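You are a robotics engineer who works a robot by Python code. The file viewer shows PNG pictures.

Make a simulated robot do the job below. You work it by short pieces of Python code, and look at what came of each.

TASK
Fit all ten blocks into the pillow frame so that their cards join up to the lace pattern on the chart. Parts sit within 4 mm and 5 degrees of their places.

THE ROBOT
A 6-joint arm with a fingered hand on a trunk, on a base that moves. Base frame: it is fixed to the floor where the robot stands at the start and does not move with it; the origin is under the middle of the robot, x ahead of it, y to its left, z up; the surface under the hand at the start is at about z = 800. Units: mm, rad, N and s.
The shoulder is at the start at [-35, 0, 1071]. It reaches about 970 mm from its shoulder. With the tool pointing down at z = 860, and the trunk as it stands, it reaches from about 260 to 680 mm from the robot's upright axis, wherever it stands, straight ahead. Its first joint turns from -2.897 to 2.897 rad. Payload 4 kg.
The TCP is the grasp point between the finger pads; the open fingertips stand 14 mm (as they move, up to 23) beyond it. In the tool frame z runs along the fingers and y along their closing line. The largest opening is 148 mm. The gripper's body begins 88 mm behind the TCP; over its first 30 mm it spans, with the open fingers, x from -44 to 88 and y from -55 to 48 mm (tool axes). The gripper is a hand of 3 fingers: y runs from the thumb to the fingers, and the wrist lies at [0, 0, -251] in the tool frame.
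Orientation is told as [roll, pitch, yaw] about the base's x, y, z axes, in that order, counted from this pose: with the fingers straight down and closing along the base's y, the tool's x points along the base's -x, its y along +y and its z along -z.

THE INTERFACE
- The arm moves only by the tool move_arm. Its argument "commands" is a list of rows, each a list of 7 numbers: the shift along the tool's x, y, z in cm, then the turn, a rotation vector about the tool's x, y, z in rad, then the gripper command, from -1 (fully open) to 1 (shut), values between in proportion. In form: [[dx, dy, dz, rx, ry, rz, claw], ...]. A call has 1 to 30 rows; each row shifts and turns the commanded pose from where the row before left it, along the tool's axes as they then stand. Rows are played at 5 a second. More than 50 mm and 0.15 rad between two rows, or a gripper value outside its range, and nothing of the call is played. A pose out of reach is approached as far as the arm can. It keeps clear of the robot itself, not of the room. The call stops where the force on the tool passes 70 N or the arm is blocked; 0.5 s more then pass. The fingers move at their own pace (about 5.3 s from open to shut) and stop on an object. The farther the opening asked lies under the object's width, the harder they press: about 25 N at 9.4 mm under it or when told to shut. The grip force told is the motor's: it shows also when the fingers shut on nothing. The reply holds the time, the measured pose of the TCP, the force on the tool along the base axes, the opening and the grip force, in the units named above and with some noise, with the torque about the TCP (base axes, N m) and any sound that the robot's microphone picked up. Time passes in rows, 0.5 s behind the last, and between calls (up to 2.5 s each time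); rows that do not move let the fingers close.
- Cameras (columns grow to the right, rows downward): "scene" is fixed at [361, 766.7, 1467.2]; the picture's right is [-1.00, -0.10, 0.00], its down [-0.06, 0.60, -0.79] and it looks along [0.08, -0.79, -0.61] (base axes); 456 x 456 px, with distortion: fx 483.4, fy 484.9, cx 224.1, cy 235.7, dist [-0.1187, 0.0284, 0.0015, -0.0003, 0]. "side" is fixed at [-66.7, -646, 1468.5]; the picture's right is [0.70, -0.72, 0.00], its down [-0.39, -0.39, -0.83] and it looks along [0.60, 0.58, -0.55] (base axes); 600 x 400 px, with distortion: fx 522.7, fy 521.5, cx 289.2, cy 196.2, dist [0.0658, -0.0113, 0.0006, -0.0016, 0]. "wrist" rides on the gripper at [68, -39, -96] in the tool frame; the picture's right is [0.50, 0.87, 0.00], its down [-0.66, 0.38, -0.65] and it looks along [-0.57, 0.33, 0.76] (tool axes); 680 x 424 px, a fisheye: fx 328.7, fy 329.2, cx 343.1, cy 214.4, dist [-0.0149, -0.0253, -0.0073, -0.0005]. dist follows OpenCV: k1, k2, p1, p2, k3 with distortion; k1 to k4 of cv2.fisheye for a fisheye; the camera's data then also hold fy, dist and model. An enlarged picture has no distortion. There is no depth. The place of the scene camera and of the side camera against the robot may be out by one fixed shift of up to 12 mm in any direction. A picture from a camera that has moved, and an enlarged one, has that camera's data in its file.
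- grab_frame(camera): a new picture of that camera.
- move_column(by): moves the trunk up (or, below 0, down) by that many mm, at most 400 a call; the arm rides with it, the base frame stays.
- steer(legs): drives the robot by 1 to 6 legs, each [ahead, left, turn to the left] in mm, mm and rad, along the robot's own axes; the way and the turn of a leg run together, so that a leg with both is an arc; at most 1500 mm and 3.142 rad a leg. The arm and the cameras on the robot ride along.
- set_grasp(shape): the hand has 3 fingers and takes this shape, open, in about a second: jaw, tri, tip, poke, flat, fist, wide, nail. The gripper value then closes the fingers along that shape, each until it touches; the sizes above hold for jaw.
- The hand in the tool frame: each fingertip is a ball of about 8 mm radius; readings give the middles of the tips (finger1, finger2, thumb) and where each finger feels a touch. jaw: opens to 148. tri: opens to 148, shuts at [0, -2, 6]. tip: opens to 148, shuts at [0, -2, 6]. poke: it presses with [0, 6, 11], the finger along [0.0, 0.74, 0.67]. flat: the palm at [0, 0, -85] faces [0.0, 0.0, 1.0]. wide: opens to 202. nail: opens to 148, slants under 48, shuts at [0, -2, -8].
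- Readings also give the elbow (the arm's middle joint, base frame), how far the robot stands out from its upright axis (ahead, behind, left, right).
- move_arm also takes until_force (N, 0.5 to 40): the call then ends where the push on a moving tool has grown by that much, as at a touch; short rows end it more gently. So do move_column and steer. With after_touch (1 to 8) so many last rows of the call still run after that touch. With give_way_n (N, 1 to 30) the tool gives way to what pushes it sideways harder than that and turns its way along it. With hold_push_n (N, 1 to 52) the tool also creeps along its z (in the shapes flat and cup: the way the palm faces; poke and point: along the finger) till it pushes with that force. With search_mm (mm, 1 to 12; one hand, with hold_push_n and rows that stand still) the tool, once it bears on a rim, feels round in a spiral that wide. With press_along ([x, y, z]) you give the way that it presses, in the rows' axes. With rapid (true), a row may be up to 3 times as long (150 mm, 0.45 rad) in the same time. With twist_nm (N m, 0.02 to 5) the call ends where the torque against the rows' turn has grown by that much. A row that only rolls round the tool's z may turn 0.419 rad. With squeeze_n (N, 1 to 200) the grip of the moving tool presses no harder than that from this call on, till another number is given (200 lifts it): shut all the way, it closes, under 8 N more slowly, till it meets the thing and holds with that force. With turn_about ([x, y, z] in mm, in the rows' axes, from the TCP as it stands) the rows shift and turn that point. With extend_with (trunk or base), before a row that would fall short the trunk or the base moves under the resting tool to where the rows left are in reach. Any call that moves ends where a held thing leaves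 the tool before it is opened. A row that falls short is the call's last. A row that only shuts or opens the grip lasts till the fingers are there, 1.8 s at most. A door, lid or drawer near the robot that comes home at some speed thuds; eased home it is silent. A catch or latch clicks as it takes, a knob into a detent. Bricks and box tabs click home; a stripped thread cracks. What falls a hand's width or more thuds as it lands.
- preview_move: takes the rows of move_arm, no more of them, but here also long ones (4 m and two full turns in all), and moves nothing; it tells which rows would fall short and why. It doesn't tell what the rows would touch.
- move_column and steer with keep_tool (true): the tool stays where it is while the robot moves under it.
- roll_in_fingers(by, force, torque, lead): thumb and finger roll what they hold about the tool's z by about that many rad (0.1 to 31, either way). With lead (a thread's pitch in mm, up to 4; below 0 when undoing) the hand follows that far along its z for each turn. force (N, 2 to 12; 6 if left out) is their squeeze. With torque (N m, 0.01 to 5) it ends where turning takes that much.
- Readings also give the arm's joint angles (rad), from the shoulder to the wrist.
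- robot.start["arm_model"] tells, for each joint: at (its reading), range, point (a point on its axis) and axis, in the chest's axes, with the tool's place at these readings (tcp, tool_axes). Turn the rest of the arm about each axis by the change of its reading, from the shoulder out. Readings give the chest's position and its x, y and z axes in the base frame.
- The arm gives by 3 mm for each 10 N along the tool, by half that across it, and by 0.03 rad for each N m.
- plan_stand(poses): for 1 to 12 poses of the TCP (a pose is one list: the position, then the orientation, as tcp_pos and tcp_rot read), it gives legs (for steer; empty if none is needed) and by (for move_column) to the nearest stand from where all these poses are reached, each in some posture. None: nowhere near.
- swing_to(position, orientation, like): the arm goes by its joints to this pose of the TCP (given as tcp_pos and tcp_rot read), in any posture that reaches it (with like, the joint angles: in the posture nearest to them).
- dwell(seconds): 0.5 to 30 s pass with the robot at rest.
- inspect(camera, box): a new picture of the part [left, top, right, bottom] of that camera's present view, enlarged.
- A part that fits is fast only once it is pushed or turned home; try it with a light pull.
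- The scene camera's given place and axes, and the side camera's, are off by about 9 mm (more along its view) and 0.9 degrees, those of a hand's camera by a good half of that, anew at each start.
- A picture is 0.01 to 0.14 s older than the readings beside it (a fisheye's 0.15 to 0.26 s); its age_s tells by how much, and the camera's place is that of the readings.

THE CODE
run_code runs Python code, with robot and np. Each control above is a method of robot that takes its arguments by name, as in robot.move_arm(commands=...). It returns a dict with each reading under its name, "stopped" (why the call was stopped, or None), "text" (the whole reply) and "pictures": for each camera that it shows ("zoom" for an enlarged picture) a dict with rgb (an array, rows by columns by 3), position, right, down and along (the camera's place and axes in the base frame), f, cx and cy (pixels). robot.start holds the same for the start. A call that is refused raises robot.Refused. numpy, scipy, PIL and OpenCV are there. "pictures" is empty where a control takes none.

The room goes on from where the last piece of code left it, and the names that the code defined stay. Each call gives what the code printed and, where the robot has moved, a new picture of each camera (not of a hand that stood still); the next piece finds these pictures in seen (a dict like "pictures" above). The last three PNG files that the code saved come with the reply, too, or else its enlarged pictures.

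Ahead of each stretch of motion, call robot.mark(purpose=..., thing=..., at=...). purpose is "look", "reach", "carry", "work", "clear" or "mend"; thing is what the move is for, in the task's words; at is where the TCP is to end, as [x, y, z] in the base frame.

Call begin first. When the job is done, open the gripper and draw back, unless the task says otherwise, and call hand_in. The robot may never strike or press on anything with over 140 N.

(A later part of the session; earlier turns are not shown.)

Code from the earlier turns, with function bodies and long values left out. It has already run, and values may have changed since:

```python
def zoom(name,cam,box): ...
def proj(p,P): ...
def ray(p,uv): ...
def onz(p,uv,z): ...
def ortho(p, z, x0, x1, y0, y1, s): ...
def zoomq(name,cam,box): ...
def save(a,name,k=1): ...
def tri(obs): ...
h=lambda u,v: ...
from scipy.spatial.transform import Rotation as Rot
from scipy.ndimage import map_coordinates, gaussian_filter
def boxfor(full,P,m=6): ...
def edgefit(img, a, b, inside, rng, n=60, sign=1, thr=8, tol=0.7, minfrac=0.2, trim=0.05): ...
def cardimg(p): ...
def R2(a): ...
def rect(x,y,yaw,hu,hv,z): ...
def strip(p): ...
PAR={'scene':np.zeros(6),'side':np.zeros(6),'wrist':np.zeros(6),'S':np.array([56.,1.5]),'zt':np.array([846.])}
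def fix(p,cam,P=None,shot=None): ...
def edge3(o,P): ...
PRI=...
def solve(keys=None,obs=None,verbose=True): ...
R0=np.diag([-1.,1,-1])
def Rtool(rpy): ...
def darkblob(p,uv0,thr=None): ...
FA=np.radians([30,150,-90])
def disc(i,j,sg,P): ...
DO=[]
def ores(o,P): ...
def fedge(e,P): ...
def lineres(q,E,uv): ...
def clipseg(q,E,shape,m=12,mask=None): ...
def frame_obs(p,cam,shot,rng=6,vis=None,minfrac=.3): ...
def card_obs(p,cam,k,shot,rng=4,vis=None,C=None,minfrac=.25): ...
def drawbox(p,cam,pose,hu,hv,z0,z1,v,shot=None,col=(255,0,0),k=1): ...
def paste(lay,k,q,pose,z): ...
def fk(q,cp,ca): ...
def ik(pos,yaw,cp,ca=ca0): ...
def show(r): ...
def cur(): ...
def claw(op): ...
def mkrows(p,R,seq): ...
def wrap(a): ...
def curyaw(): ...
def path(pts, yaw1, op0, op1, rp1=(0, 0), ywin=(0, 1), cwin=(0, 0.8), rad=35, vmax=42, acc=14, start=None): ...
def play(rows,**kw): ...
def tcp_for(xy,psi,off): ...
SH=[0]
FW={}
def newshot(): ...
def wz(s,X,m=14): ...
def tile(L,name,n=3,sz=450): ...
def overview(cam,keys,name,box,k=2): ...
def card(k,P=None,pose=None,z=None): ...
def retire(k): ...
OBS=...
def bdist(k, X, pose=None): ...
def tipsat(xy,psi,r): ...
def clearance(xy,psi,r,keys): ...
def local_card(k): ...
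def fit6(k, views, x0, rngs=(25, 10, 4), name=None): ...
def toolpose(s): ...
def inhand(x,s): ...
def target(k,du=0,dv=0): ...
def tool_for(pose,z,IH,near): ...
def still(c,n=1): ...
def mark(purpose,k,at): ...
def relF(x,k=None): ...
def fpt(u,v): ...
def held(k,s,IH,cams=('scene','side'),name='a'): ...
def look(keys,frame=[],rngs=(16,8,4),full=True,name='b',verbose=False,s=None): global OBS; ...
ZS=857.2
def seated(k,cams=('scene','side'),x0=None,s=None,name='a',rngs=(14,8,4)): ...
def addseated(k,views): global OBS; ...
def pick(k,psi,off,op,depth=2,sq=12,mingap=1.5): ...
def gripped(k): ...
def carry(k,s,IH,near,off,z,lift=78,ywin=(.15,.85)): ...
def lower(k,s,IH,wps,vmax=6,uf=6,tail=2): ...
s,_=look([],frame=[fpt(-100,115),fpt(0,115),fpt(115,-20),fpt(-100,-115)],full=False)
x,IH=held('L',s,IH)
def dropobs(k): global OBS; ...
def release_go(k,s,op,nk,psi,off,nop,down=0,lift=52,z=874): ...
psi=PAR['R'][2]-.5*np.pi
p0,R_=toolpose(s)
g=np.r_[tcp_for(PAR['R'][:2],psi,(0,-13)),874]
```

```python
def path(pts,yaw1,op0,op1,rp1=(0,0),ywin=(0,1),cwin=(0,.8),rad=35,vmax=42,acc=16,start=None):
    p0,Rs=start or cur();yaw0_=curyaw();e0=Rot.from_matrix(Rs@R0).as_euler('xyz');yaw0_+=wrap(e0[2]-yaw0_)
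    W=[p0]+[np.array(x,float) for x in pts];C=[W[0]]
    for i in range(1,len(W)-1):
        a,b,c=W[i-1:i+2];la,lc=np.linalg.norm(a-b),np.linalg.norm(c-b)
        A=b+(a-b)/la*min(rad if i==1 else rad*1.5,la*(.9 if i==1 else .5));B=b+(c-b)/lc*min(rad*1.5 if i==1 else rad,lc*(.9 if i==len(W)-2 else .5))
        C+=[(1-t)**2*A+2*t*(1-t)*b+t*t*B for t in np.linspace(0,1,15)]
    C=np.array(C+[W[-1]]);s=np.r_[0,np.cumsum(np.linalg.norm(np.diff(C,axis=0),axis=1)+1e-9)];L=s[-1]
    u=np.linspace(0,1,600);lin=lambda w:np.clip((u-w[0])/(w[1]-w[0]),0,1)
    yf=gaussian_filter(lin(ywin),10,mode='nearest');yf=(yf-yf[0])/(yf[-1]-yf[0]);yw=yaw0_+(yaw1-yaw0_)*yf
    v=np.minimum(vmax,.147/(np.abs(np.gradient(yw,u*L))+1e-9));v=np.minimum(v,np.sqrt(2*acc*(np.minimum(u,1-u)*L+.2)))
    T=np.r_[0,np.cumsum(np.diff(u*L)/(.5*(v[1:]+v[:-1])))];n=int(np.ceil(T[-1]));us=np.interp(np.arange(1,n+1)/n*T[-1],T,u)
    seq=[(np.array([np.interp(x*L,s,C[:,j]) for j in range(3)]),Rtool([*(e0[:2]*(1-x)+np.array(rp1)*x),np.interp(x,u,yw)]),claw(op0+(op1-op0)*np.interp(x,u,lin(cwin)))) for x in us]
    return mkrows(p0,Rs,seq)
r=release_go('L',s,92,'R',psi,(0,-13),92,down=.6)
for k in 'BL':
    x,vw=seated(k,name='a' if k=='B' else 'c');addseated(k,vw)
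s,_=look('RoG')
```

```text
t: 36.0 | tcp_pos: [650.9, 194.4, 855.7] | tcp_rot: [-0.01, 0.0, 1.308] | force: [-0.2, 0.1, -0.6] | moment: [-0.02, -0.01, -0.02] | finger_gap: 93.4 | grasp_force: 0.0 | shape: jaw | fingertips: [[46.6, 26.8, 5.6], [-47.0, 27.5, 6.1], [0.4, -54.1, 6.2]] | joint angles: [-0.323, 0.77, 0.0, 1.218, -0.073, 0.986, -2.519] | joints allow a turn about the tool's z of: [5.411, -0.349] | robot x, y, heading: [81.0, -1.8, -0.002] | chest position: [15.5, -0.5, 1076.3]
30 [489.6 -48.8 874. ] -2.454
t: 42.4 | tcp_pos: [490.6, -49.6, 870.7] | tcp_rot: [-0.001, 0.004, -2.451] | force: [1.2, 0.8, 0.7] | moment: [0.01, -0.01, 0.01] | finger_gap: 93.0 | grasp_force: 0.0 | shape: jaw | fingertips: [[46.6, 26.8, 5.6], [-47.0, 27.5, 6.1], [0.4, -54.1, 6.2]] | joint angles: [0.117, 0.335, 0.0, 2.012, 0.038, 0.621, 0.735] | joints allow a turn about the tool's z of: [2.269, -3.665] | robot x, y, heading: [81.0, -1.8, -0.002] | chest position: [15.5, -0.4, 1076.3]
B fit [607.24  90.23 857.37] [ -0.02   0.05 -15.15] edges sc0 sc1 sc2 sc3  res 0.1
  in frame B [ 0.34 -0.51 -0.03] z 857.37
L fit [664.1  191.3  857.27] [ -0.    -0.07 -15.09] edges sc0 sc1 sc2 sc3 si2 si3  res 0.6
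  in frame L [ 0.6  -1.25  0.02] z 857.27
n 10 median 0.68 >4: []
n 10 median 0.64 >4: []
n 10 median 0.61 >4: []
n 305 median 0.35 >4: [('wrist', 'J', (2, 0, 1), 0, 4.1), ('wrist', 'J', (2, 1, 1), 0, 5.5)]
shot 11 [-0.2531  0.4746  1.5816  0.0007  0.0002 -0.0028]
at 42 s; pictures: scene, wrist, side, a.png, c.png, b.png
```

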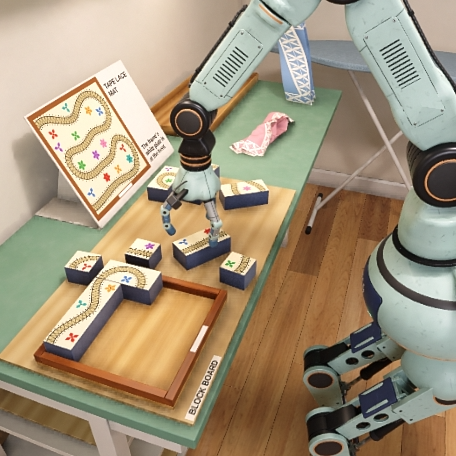

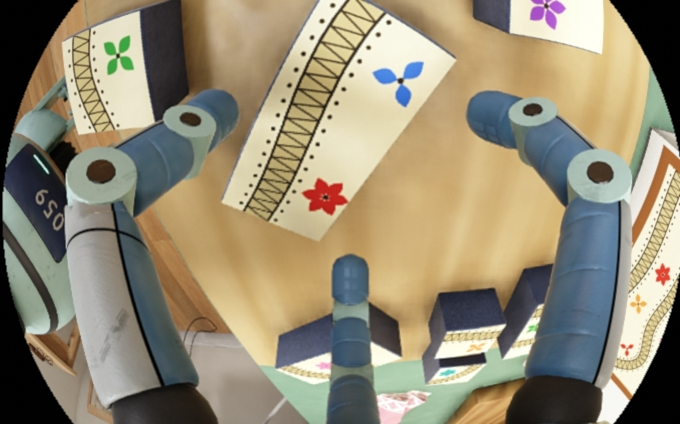

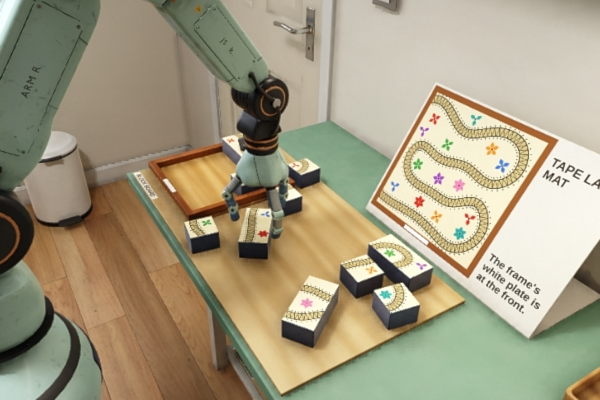

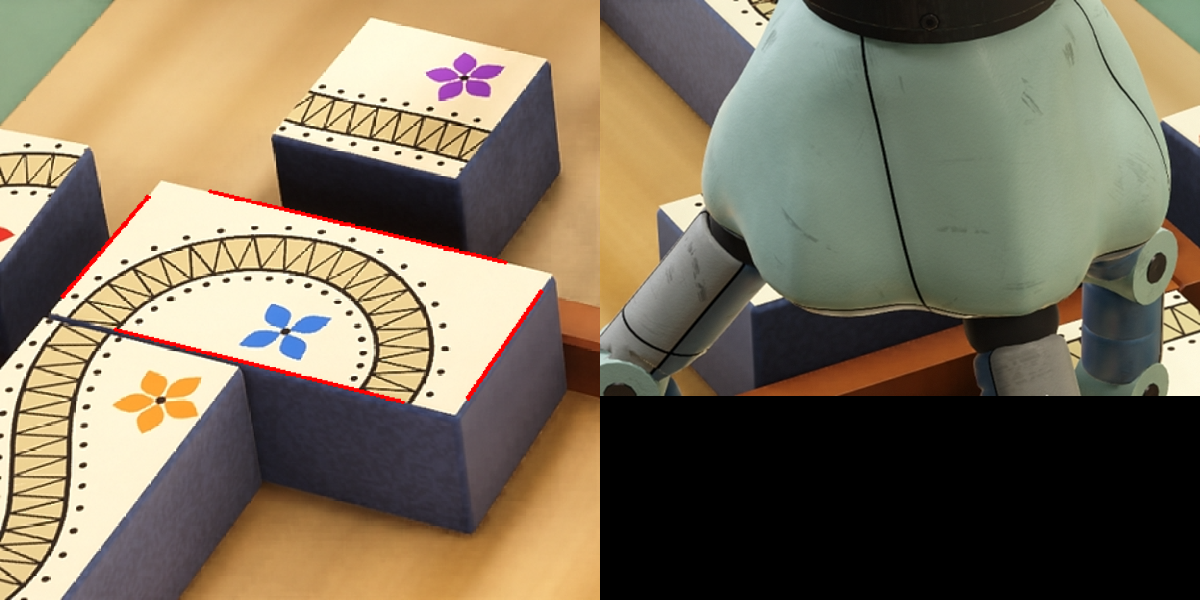

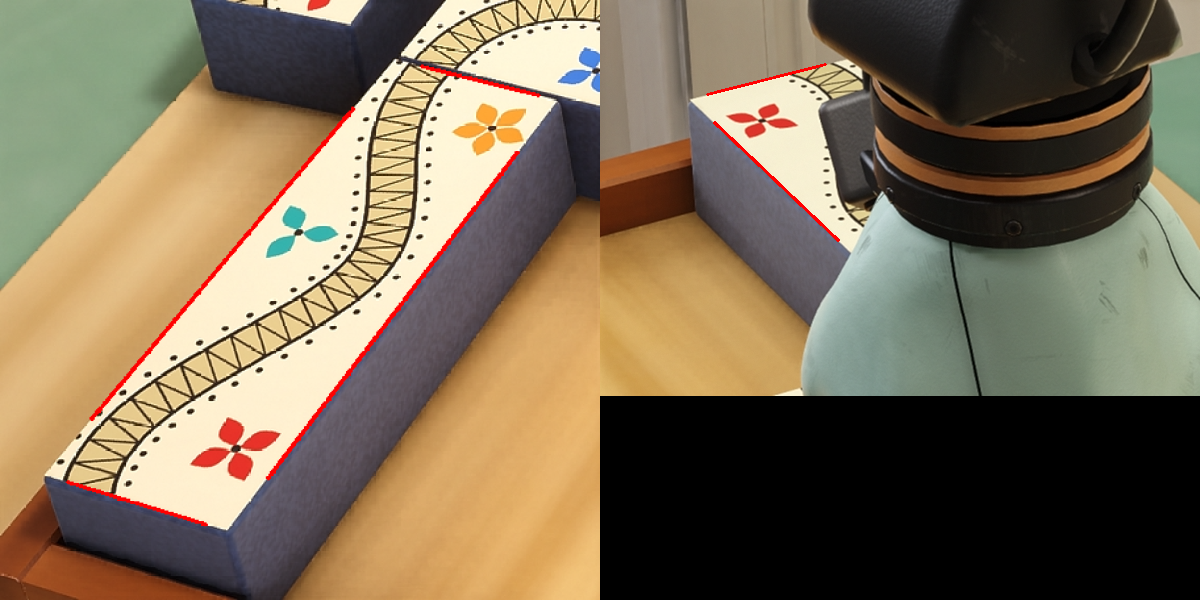

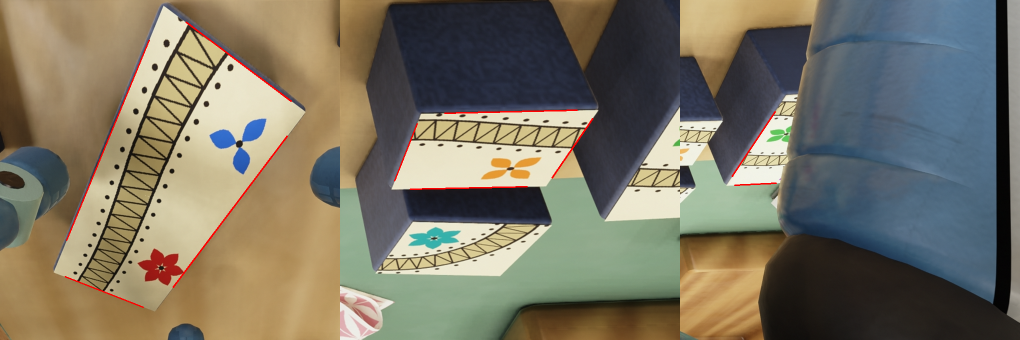

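```python
OBS=[o for o in OBS if o['shot']!=11];solve(verbose=False);print(PAR['shot',11],PAR['zt'],PAR['dz'],PAR['S'],PAR['Fd'])
ZS=PAR['zt'][0]+PAR['dz'][0]
def pick(k,psi,off,op,depth=2,sq=12,check=True,c=1):
    g=np.r_[tcp_for(PAR[k][:2],psi,off),PAR['zt'][0]-depth]
    n=sum(1 for o in OBS if o['shot']==SH[0] and o.get('obj')==k and np.abs(ores(o,PAR)).max()<4);print('edges seen',n,'to',g.round(1));assert n>=3 or not check
    mark('reach',k,g)
    r=play(path([g],psi,op,op,start=toolpose(SH[0])),until_force=5)
    if not r['stopped']: r=play(still(c,2),squeeze_n=sq)
    return r
r=pick('R',PAR['R'][2]-.5*np.pi,(0,-13.5),92,depth=3,check=False)
s,IH=gripped('R')
```

```text
n 295 median 0.34 >4: [('wrist', 'J', (2, 1, 1), 0, 4.9)]
[-0.  0.  0.  0.  0. -0.] [849.14052892] [8.03248995] [56.59714415  2.53307412] [127.35444039 113.4776795  834.794499   817.22059199   1.30039812]
edges seen 0 to [489.9 -49.1 846.1]
t: 43.8 | tcp_pos: [488.0, -48.7, 847.3] | tcp_rot: [-0.001, 0.0, -2.461] | force: [-0.6, 1.3, 0.8] | moment: [-0.02, -0.01, 0.0] | finger_gap: 93.0 | grasp_force: 0.1 | shape: jaw | fingertips: [[46.6, 26.8, 5.6], [-47.0, 27.5, 6.1], [0.4, -54.1, 6.2]] | joint angles: [0.112, 0.382, 0.0, 2.025, 0.038, 0.564, 0.745] | joints allow a turn about the tool's z of: [2.269, -3.665] | robot x, y, heading: [81.0, -1.8, -0.002] | chest position: [15.6, -0.5, 1076.3]
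t: 45.9 | tcp_pos: [488.1, -48.8, 847.5] | tcp_rot: [-0.001, 0.002, -2.461] | force: [0.5, -0.5, 0.2] | mean force: [0.0, -0.07, 0.36] | moment: [0.04, 0.01, 0.0] | finger_gap: 66.6 | grasp_force: 12.3 | shape: jaw | fingertips: [[27.6, 20.9, 3.2], [-27.2, 19.7, 4.0], [0.4, -46.2, 6.3]] | touch: [[26.9, 13.8, 3.7], [-27.0, 14.3, 4.9], [0.6, -42.5, 5.8]] | joint angles: [0.112, 0.38, 0.0, 2.025, 0.04, 0.564, 0.745] | joints allow a turn about the tool's z of: [2.269, -3.665] | robot x, y, heading: [81.0, -1.8, -0.002] | chest position: [15.5, -0.5, 1076.3]
was [481.37 -38.7  849.14] -50.61
R fit [481.08 -38.73 848.65] [ -0.12  -1.14 -51.27] edges wr0 wr1 wr2 wr3  res 0.2
[  0.83 -13.87  -2.17]
at 46 s; pictures: scene, wrist, side, a.png
```

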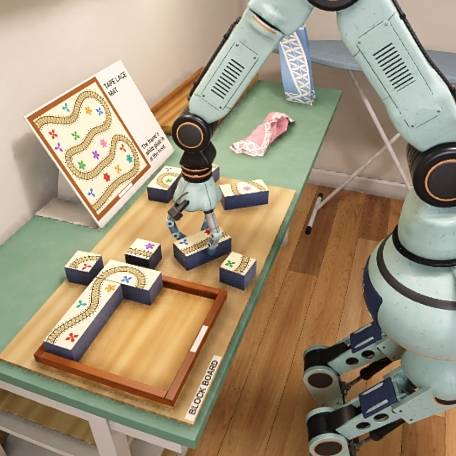

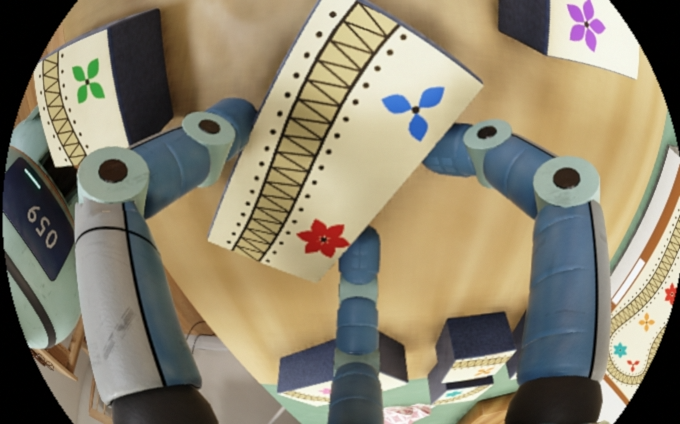

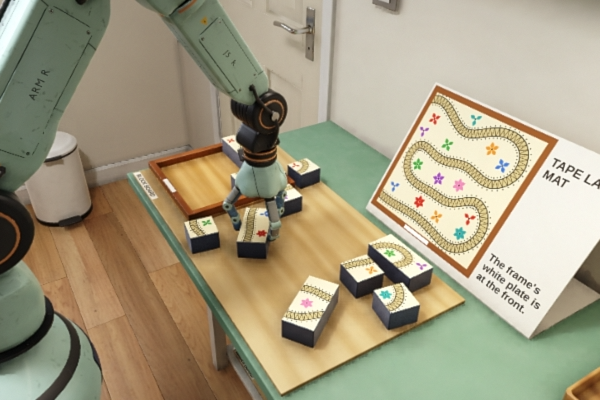

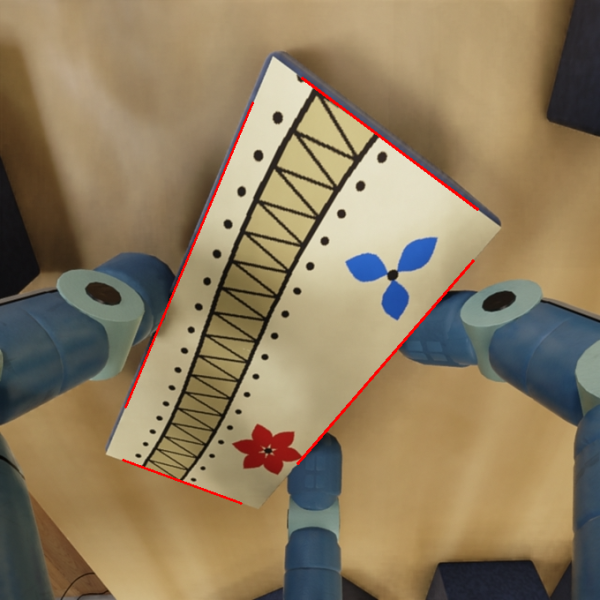

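```python
IH=(IH[0]+[0,-2,0],IH[1])
r=carry('R',s,IH,-1.83,(2,-3),884,lift=66)
s,_=look(['Bf','g'],frame=[fpt(-115,-110),fpt(-115,0),fpt(-115,70)])
x,IH=held('R',s,IH);print(IH)
```

```text
[523.8 256.1 881.6] -1.828 [-0.017  0.004]
12
t: 48.8 | tcp_pos: [524.0, 258.6, 884.4] | tcp_rot: [-0.023, 0.005, -1.831] | force: [0.1, 0.4, -0.4] | mean force: [0.16, 0.38, -0.89] | moment: [0.03, -0.02, 0.0] | finger_gap: 65.2 | grasp_force: 12.0 | shape: jaw | fingertips: [[24.5, 18.6, 4.0], [-24.0, 19.9, 4.0], [0.4, -46.2, 6.3]] | touch: [[24.6, 14.8, 4.3], [-24.4, 15.1, 3.6], [-0.3, -42.0, 6.0]] | joint angles: [-0.503, 0.531, 0.0, 1.623, -0.084, 0.853, 0.812] | joints allow a turn about the tool's z of: [2.094, -3.84] | robot x, y, heading: [81.0, -1.8, -0.002] | chest position: [15.5, -0.5, 1076.3]
n 11 median 0.26 >4: []
n 11 median 0.24 >4: []
n 11 median 0.24 >4: []
n 306 median 0.34 >4: [('wrist', 'J', (2, 1, 1), 0, 5.0)]
shot 13 [-0.0024 -0.1101  0.1507 -0.001   0.0019  0.0007]
R fit [511.2  263.22 886.24] [  0.32  -0.14 -13.73] edges wr0 wr1 wr2 wr3  res 0.2
 wrist only [ 3.84 -0.19  1.4 ]
R fit [511.17 263.13 885.88] [  0.42  -0.18 -13.78] edges wr0 wr1 wr2 wr3 sc0 sc1 sc2 sc3 si0 si1 si2 si3  res 2.5
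 all [ 3.84 -0.29  1.34]
 bottom [ 3.95 -0.01  1.34] 847.9
(array([  1.51865444, -14.3122219 ,  -1.62653201]), array([[ 0.01838378,  0.99982024, -0.00463838],
       [ 0.99952998, -0.01849188, -0.02445126],
       [-0.02453264, -0.00418669, -0.99969026]]))
at 49 s; pictures: scene, wrist, side, b.png, a.png
```

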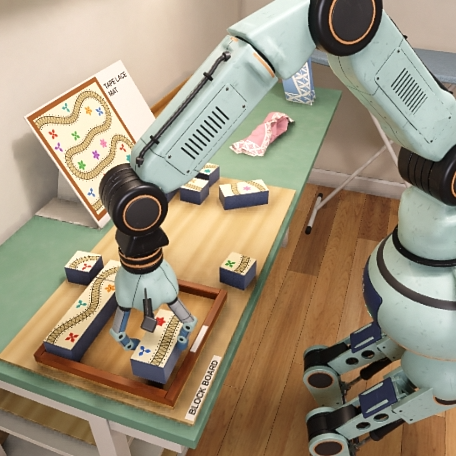

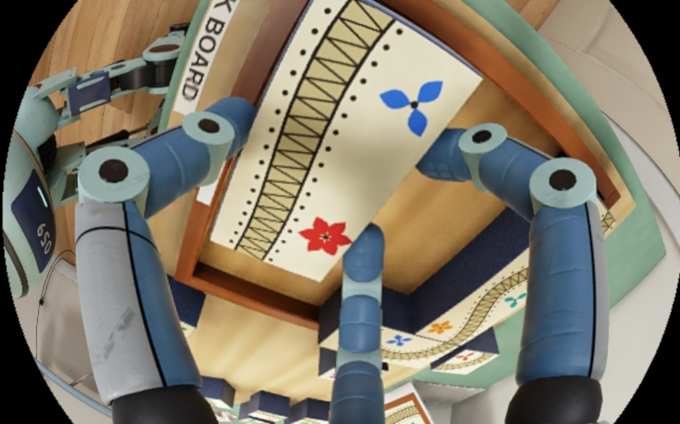

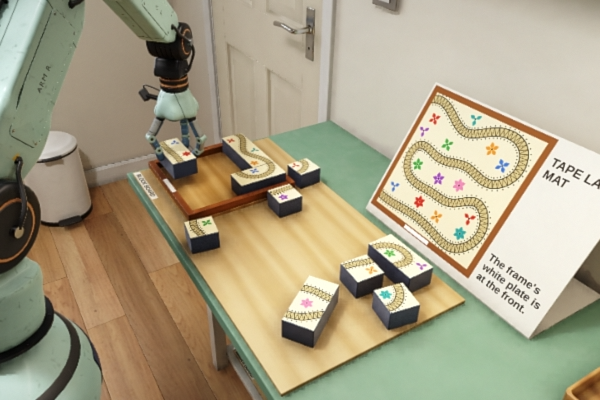

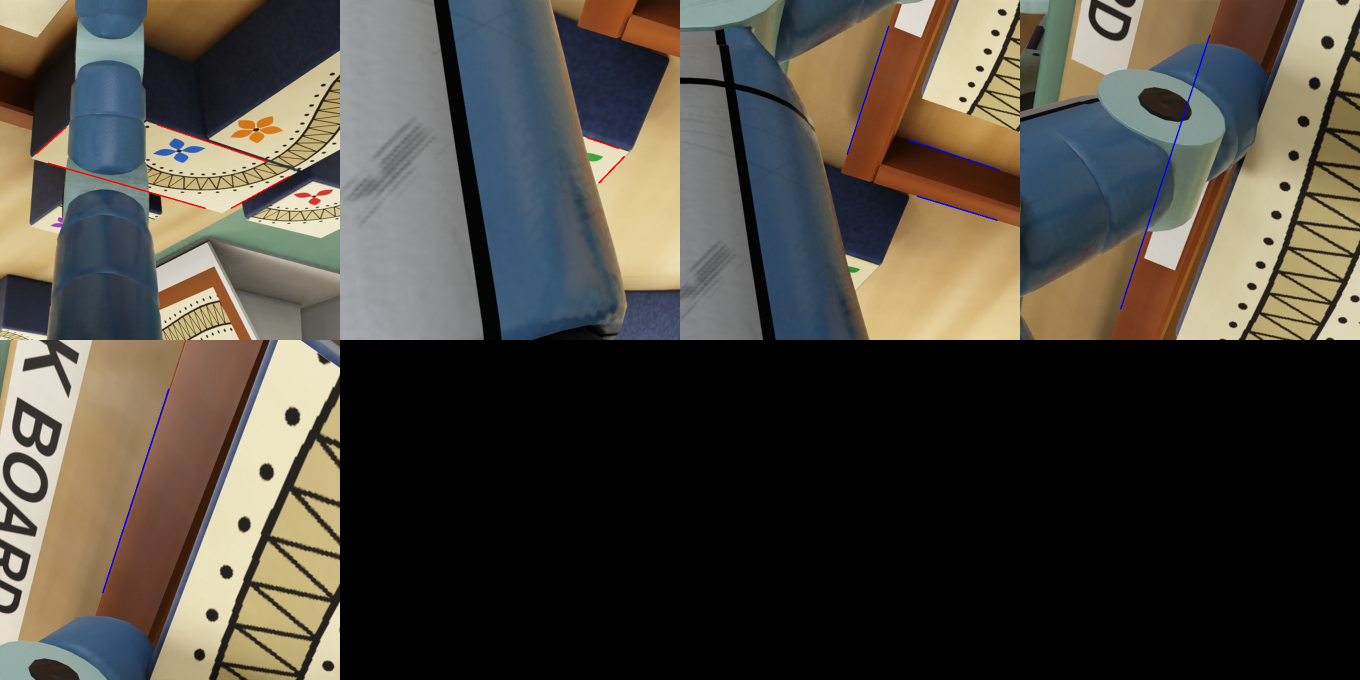

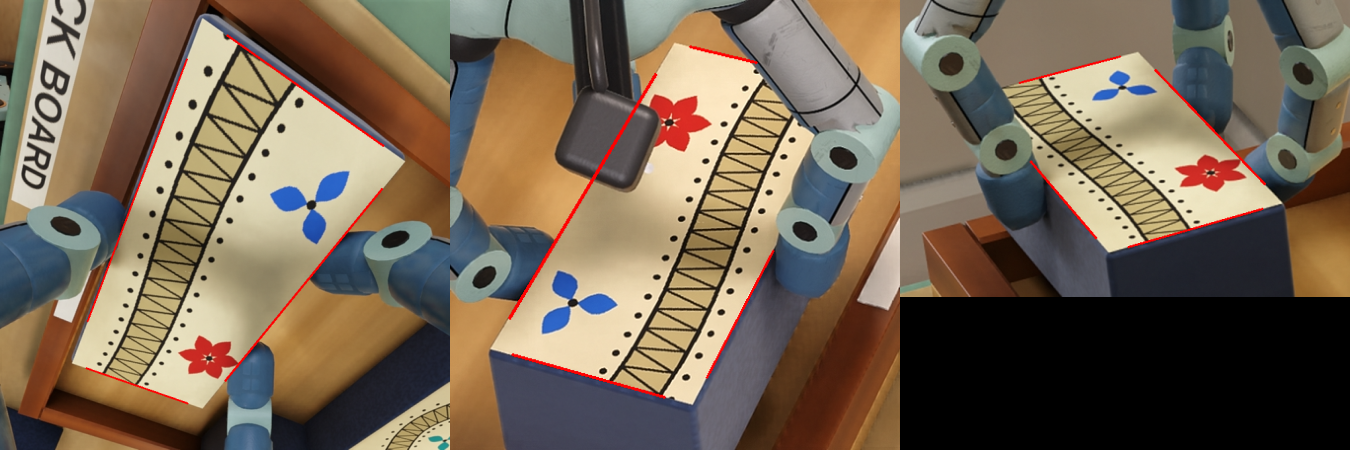

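```python
r=lower('R',s,IH,[(1,-1.2,877),(.7,-1,869),(-.6,.5,ZS)])
s,_=look(['Bf'],frame=[fpt(-115,-110),fpt(-115,70)],full=False)
x,IH=held('R',s,IH);print(IH[0])
```

```text
t: 50.7 | tcp_pos: [520.3, 260.6, 855.1] | tcp_rot: [-0.024, -0.002, -1.852] | force: [1.1, -1.1, -0.4] | mean force: [0.67, -0.99, -0.3] | moment: [0.02, -0.02, 0.03] | finger_gap: 65.4 | grasp_force: 11.7 | shape: jaw | fingertips: [[24.5, 18.6, 4.0], [-25.3, 19.3, 4.5], [0.4, -46.2, 6.3]] | touch: [[23.8, 13.3, 4.2], [-25.0, 13.6, 3.6], [-0.2, -41.6, 6.3]] | joint angles: [-0.504, 0.576, 0.0, 1.639, -0.094, 0.799, 0.846] | joints allow a turn about the tool's z of: [2.094, -3.84] | robot x, y, heading: [81.0, -1.8, -0.002] | chest position: [15.6, -0.6, 1076.3]
n 8 median 0.38 >4: []
n 8 median 0.31 >4: []
n 8 median 0.31 >4: []
shot 14 [-0.6849  0.6071  0.4693  0.0001  0.0009 -0.    ]
R fit [507.32 264.88 857.56] [ -0.38   0.01 -15.36] edges wr0 wr1 wr2 wr3  res 0.2
 wrist only [-0.33  0.4  -0.23]
R fit [507.31 264.89 857.5 ] [ -0.4   -0.01 -15.34] edges wr0 wr1 wr2 wr3 sc0 sc1 sc2 sc3 si0 si1 si2 si3  res 1.3
 all [-0.34  0.4  -0.21]
 bottom [-0.33  0.14 -0.21] 819.5
[  1.41544101 -15.15712261  -1.85221583]
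at 51 s; pictures: scene, wrist, side, b.png, a.png
```

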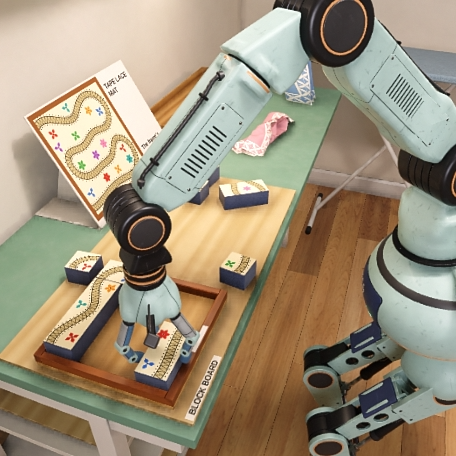

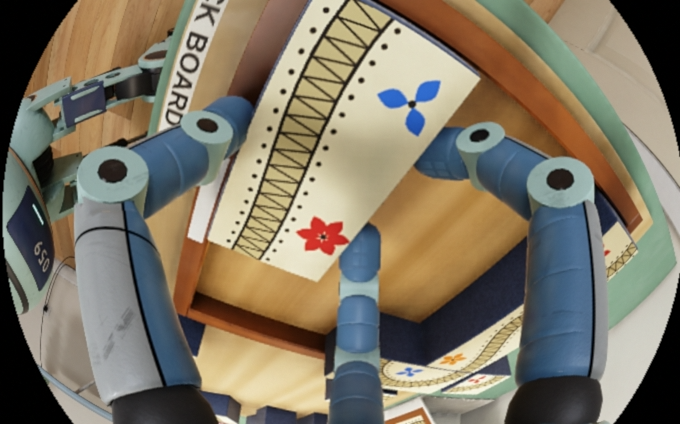

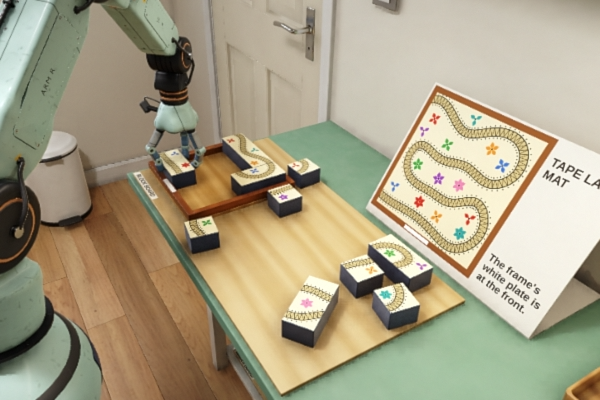

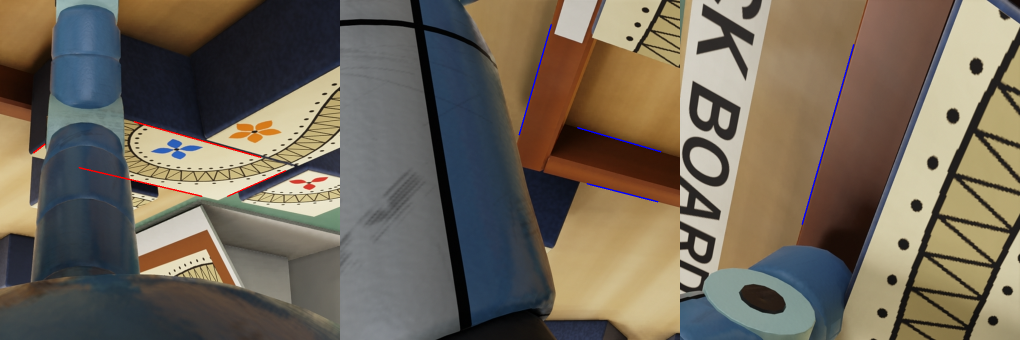

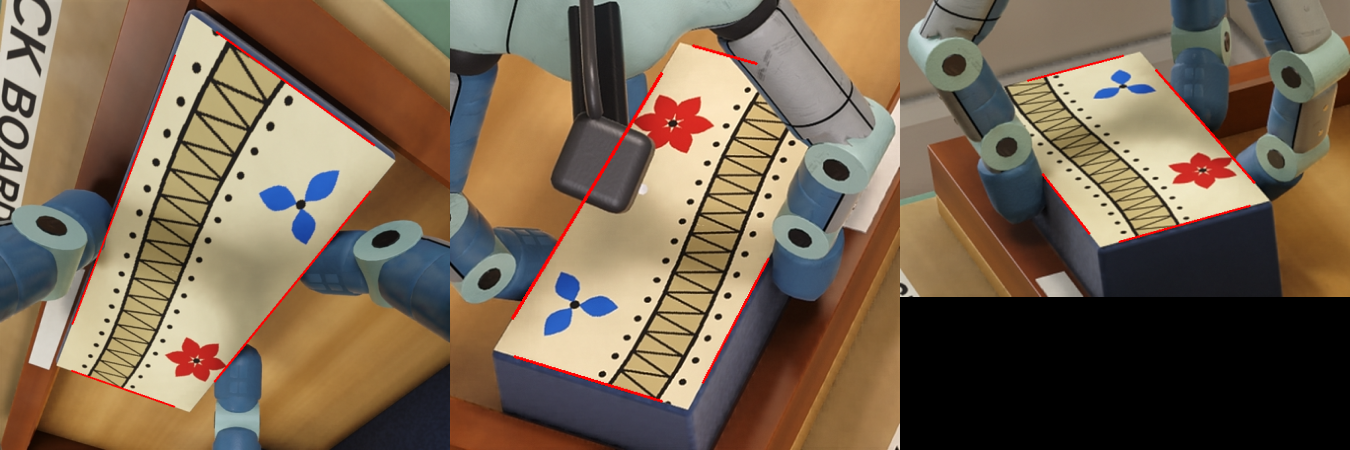

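```python
psi=PAR['r'][2]-.5*np.pi;clearance(tcp_for(PAR['r'][:2],psi,(0,0)),psi,48,['r','p','Bf','Lf'])
print([relF(np.r_[t[:2],0])[:2] for t in tipsat(PAR['r'][:2],psi,48)])
r=release_go('R',s,92,'r',psi,(0,0),80,down=.3)
x,vw=seated('R');addseated('R',vw)
s,_=look('rpG')
```

```text
tip gaps to r [ 5.8  5.8 12.2]
  tip gaps to Bf [69.  78.1 -0.2]
  tip gaps to Lf [ 68.6 107.3  36.8]
[array([189.84, -55.28]), array([ 195.3 , -138.24]), array([ 120.73, -101.5 ])]
t: 52.0 | tcp_pos: [520.0, 260.8, 855.1] | tcp_rot: [-0.025, -0.004, -1.855] | force: [-0.9, 0.3, 0.3] | moment: [0.03, 0.01, -0.01] | finger_gap: 92.8 | grasp_force: 0.0 | shape: jaw | fingertips: [[46.1, 28.0, 6.0], [-46.9, 27.1, 6.2], [0.7, -54.6, 5.6]] | joint angles: [-0.504, 0.576, 0.0, 1.639, -0.093, 0.801, 0.846] | joints allow a turn about the tool's z of: [2.094, -3.84] | robot x, y, heading: [81.0, -1.8, -0.002] | chest position: [15.5, -0.5, 1076.3]
11 [711.8  48.7 874. ] -1.769
t: 54.7 | tcp_pos: [710.8, 48.9, 873.1] | tcp_rot: [-0.005, 0.002, -1.769] | force: [0.5, 0.8, 0.8] | mean force: [0.15, 0.19, -0.33] | moment: [0.01, -0.03, 0.0] | finger_gap: 79.9 | grasp_force: 0.0 | shape: jaw | fingertips: [[40.9, 23.0, 5.3], [-40.3, 23.8, 6.1], [0.1, -48.1, 6.1]] | joint angles: [-0.075, 0.848, 0.0, 0.99, -0.009, 1.134, 0.278] | joints allow a turn about the tool's z of: [2.618, -3.142] | robot x, y, heading: [81.0, -1.8, -0.002] | chest position: [15.5, -0.5, 1076.3]
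R fit [507.14 265.01 857.14] [ -0.    -0.03 -15.11] edges sc0 sc1 sc2 sc3 si0 si1 si2 si3  res 0.5
  in frame R [-0.54  0.48  0.02] z 857.14
n 8 median 0.43 >4: [('wrist', 'G', 0, 15, 29.0)]
n 7 median 0.37 >4: []
n 7 median 0.37 >4: []
n 329 median 0.32 >4: [('wrist', 'J', (2, 1, 1), 0, 5.4)]
shot 15 [-0.5676 -0.4769 -0.1823 -0.0004  0.0021 -0.0004]
at 55 s; pictures: scene, wrist, side, a.png, b.png
```

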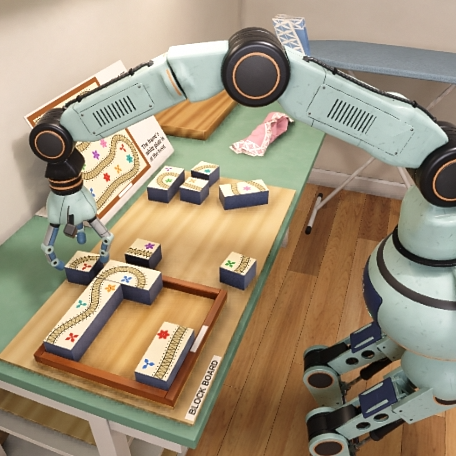

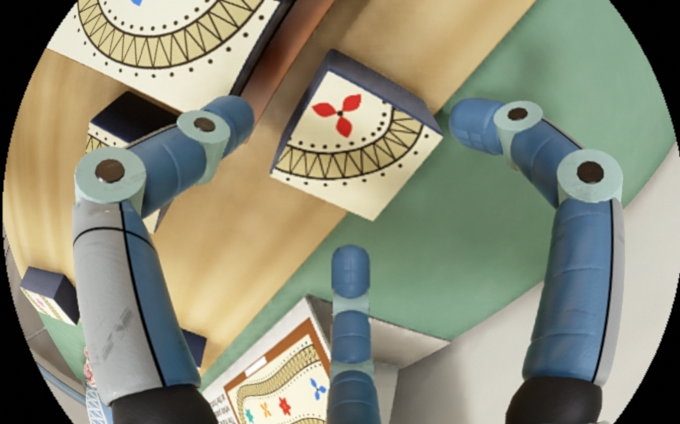

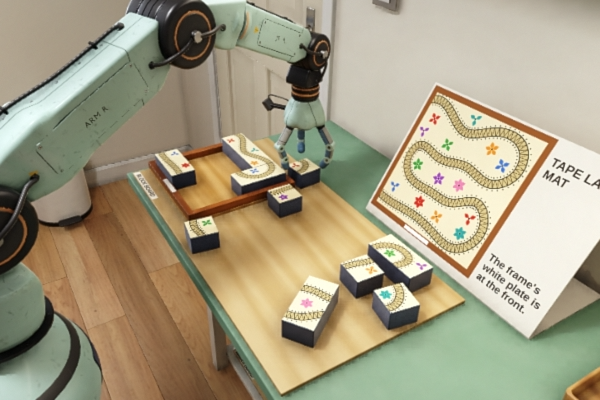

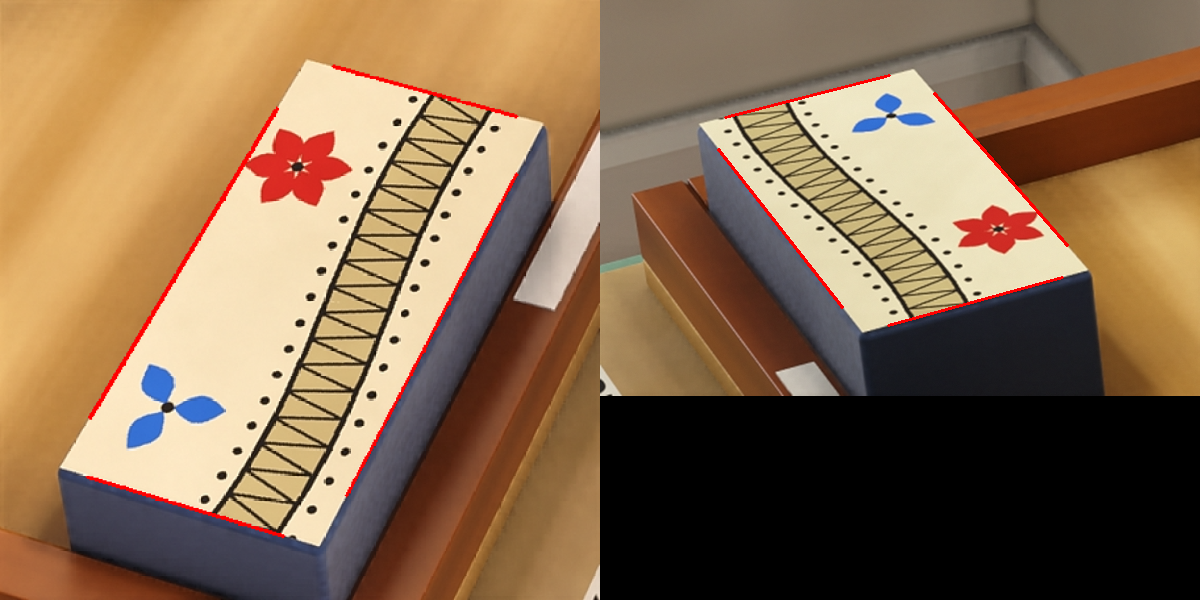

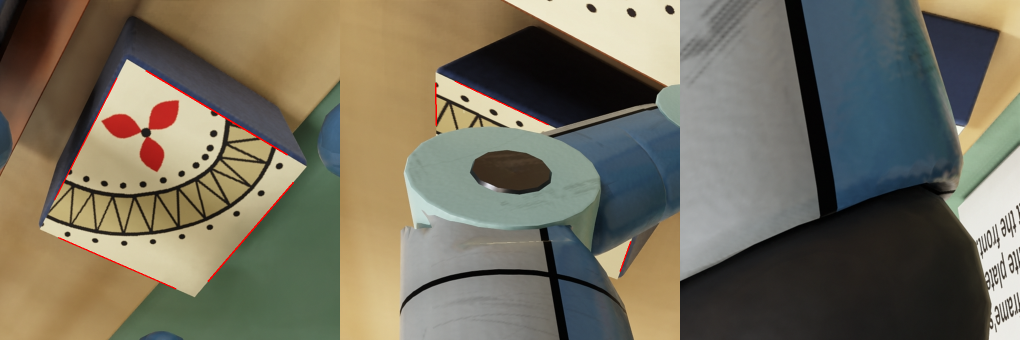

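```python
q=fix(FW[s],'wrist',None,s);T,Rt=toolpose(s)
for uv in ((203,124),(110,171)):
    o_=Rt.T@(q['position']-T);d=Rt.T@ray(q,darkblob(q,uv)[0])[0];print(o_+d*(8.7-o_[0])/d[0])
q=fix(FW[14],'wrist',None,14);T,Rt=toolpose(14)
base=np.array([np.cos(FA[0]),np.sin(FA[0]),0]);tn=np.array([.5,-.866,0])
for uv,off in (((481,137),8.5-3.2),((561,180),9.3-1.8)):
    o_=Rt.T@(q['position']-T);d=Rt.T@ray(q,uv)[0];X=o_+d*(off-o_@tn)/(d@tn);print(X@base,X[2])
print(relF(PAR['r']))
tile([zoomq('x','scene',[35,195,135,295])['rgb'],zoomq('x','side',[260,105,350,195])['rgb']],'a',sz=700)
```

```text
[  8.7        -54.20493883 -15.83717389]
[  8.7        -66.76703172 -46.79718239]
46.75666429372616 -11.386879741997788
57.49014345245265 -43.06444574466841
[168.66 -98.36   3.76]
at 55 s; pictures: a.png
```

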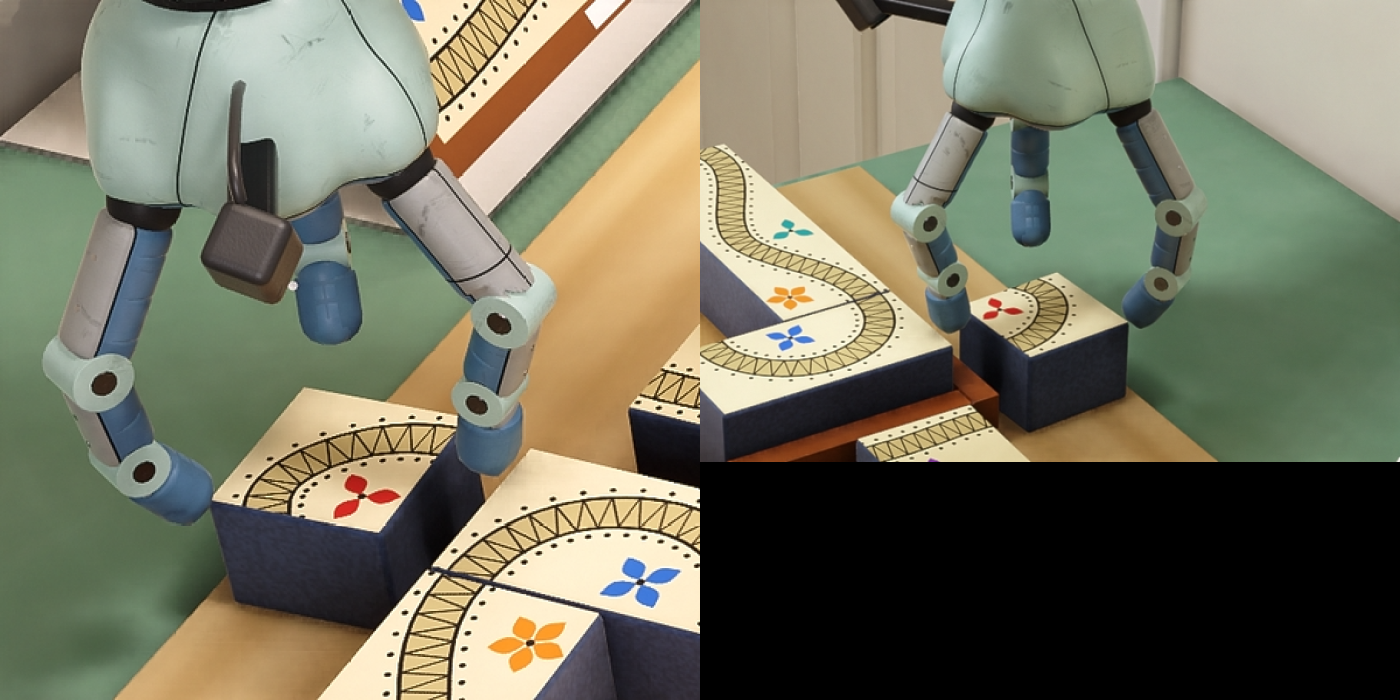

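```python
psi=PAR['r'][2]-np.pi;mark('reach','r',[*PAR['r'][:2],848])
d=curyaw()-psi;w=np.array([.14,.24,.25,.24,.13])
r=play([[0,0,0,0,0,float(d*x),claw(75)] for x in w]+still(claw(75),2))
s,_=look(['r','p','Bf'])
T=toolpose(s)[0];clearance(T[:2],curyaw(),45.5,['r','Bf'])
```

```text
t: 56.2 | tcp_pos: [710.0, 50.4, 873.8] | tcp_rot: [-0.005, -0.006, 2.937] | force: [0.0, 0.2, -0.3] | mean force: [-0.32, -0.37, 0.06] | moment: [-0.04, 0.0, 0.02] | finger_gap: 74.4 | grasp_force: 0.1 | shape: jaw | fingertips: [[38.8, 22.5, 6.7], [-39.0, 22.9, 6.0], [0.6, -45.2, 5.9]] | joint angles: [-0.075, 0.846, 0.0, 0.99, -0.009, 1.14, 1.854] | joints allow a turn about the tool's z of: [1.047, -4.712] | robot x, y, heading: [81.0, -1.8, -0.002] | chest position: [15.5, -0.5, 1076.3]
n 11 median 0.42 >4: []
n 11 median 0.38 >4: []
n 11 median 0.39 >4: []
n 340 median 0.35 >4: [('wrist', 'J', (2, 0, 1), 0, 4.0), ('wrist', 'J', (2, 1, 1), 0, 5.5)]
shot 16 [-0.198   0.1085  0.7307  0.0006  0.0028  0.0074]
  tip gaps to r [0.8 6.5 9.2]
  tip gaps to Bf [85.9 10.6 42.5]
at 56 s; pictures: scene, wrist, side, b.png
```

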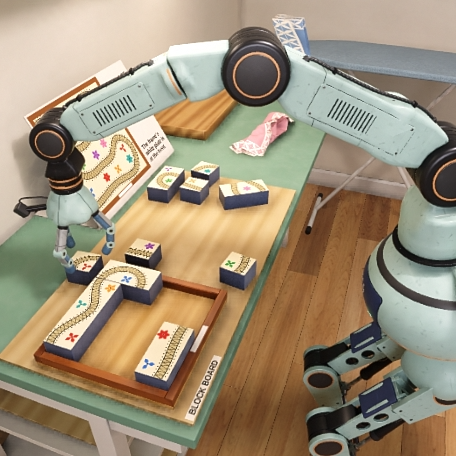

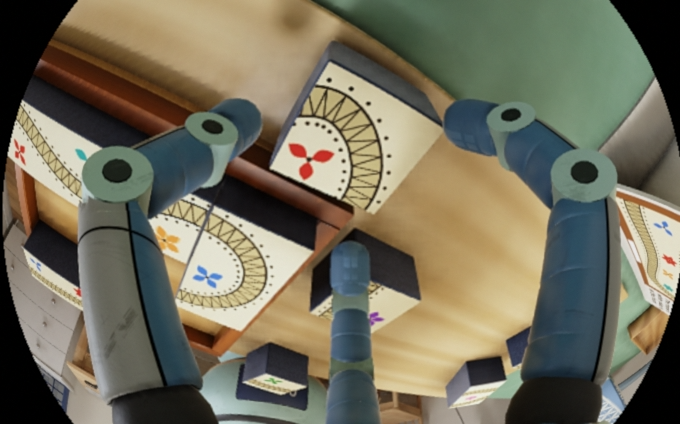

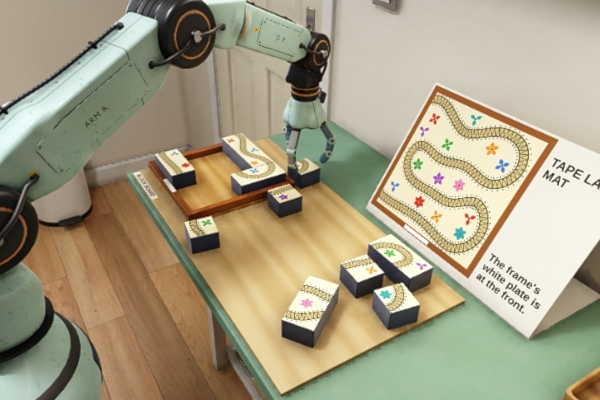

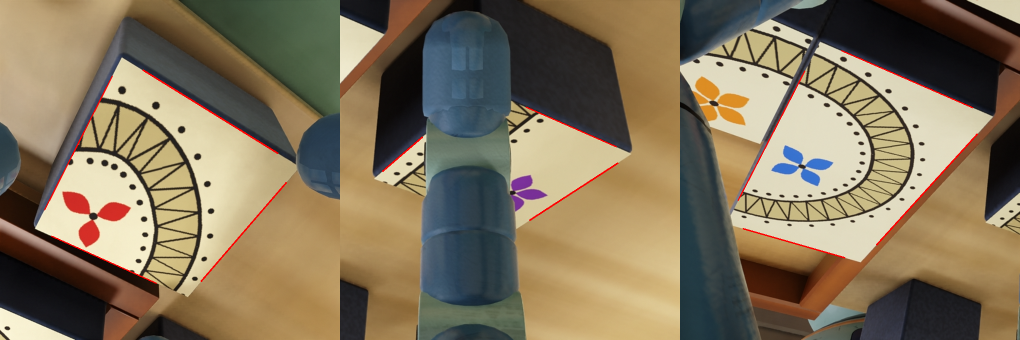

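```python
def newshot():
    SH[0]+=1;s=SH[0];PAR['shot',s]=np.zeros(6);PRI['shot',s]=np.array([.6,.6,.6,.002,.002,.004])
    FW[s]=robot.grab_frame(camera='wrist')['pictures']['wrist'];return s
for i in range(SH[0]+1):
    if i not in (1,3): PRI['shot',i]=np.array([.6,.6,.6,.002,.002,.004])
for o in DO:
    if o['cam']=='wrist': o['sig']=15
solve(verbose=False);print(PAR['zt'],PAR['dz'],PAR['S'],PAR['Fd'],PAR['wrist'],PAR['shot',16]);ZS=PAR['zt'][0]+PAR['dz'][0]
def pick(k,psi,off,op,depth=2,sq=12,check=True,c=1):
    g=np.r_[tcp_for(PAR[k][:2],psi,off),PAR['zt'][0]-depth]
    n=sum(1 for o in OBS if o['shot']==SH[0] and o.get('obj')==k and np.abs(ores(o,PAR)).max()<4);print('edges seen',n,'to',g.round(1));assert n>=3 or not check
    mark('reach',k,g);p0,R=toolpose(SH[0]);Rg=Rtool([0,0,psi])
    seq=[(np.r_[g[:2],p0[2]+(g[2]-p0[2])*f],Rg,claw(op)) for f in (.25,.55,.85,1)]
    r=play(mkrows(p0,R,seq),until_force=5)
    if not r['stopped']: r=play(still(c,2),squeeze_n=sq)
    return r
r=pick('r',PAR['r'][2]-np.pi,(-.7,0),75,depth=1,sq=8)
s,IH=gripped('r')
```

```text
n 340 median 0.31 >4: []
[849.03583927] [8.04472067] [56.62068304  2.53387175] [127.3888976  113.55185197 834.70600161 817.06357509   1.30106844] [-3.74859741  5.03829704  5.59684101 -0.0119564   0.00099382  0.0034502 ] [-0.31379114  0.29378447  0.78525132  0.00037396  0.00267836  0.00824719]
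edges seen 4 to [712.7  48.6 848. ]
t: 57.8 | tcp_pos: [715.5, 49.7, 848.2] | tcp_rot: [0.002, 0.005, 2.939] | force: [-0.5, 0.6, 0.6] | moment: [0.08, 0.03, 0.03] | finger_gap: 74.4 | grasp_force: 0.0 | shape: jaw | fingertips: [[38.8, 22.5, 6.7], [-39.0, 22.9, 6.0], [0.6, -45.2, 5.9]] | joint angles: [-0.077, 0.888, 0.0, 0.983, -0.019, 1.096, 1.857] | joints allow a turn about the tool's z of: [1.047, -4.712] | robot x, y, heading: [81.0, -1.8, -0.002] | chest position: [15.5, -0.5, 1076.3]
t: 59.4 | tcp_pos: [715.5, 49.6, 848.1] | tcp_rot: [0.002, 0.005, 2.939] | force: [-0.4, -0.6, -0.2] | mean force: [0.04, 0.19, -0.25] | moment: [0.01, -0.03, 0.0] | finger_gap: 56.4 | grasp_force: 7.7 | shape: jaw | fingertips: [[34.2, 18.3, 5.8], [-33.1, 17.9, 6.0], [0.0, -31.6, 4.9]] | touch: [[28.2, 17.9, 6.3], [-27.9, 18.2, 6.4], [-0.1, -26.7, 4.4]] | joint angles: [-0.077, 0.888, 0.0, 0.983, -0.019, 1.096, 1.857] | joints allow a turn about the tool's z of: [1.047, -4.712] | robot x, y, heading: [81.0, -1.8, -0.002] | chest position: [15.5, -0.5, 1076.3]
was [711.99  48.69 849.04] -11.39
r fit [713.84  46.94 851.2 ] [ 0.9   0.29 -9.67] edges wr0 wr1 wr2 wr3  res 0.1
[-0.16  0.98 -2.5 ]
at 59 s; pictures: scene, wrist, side, a.png
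```

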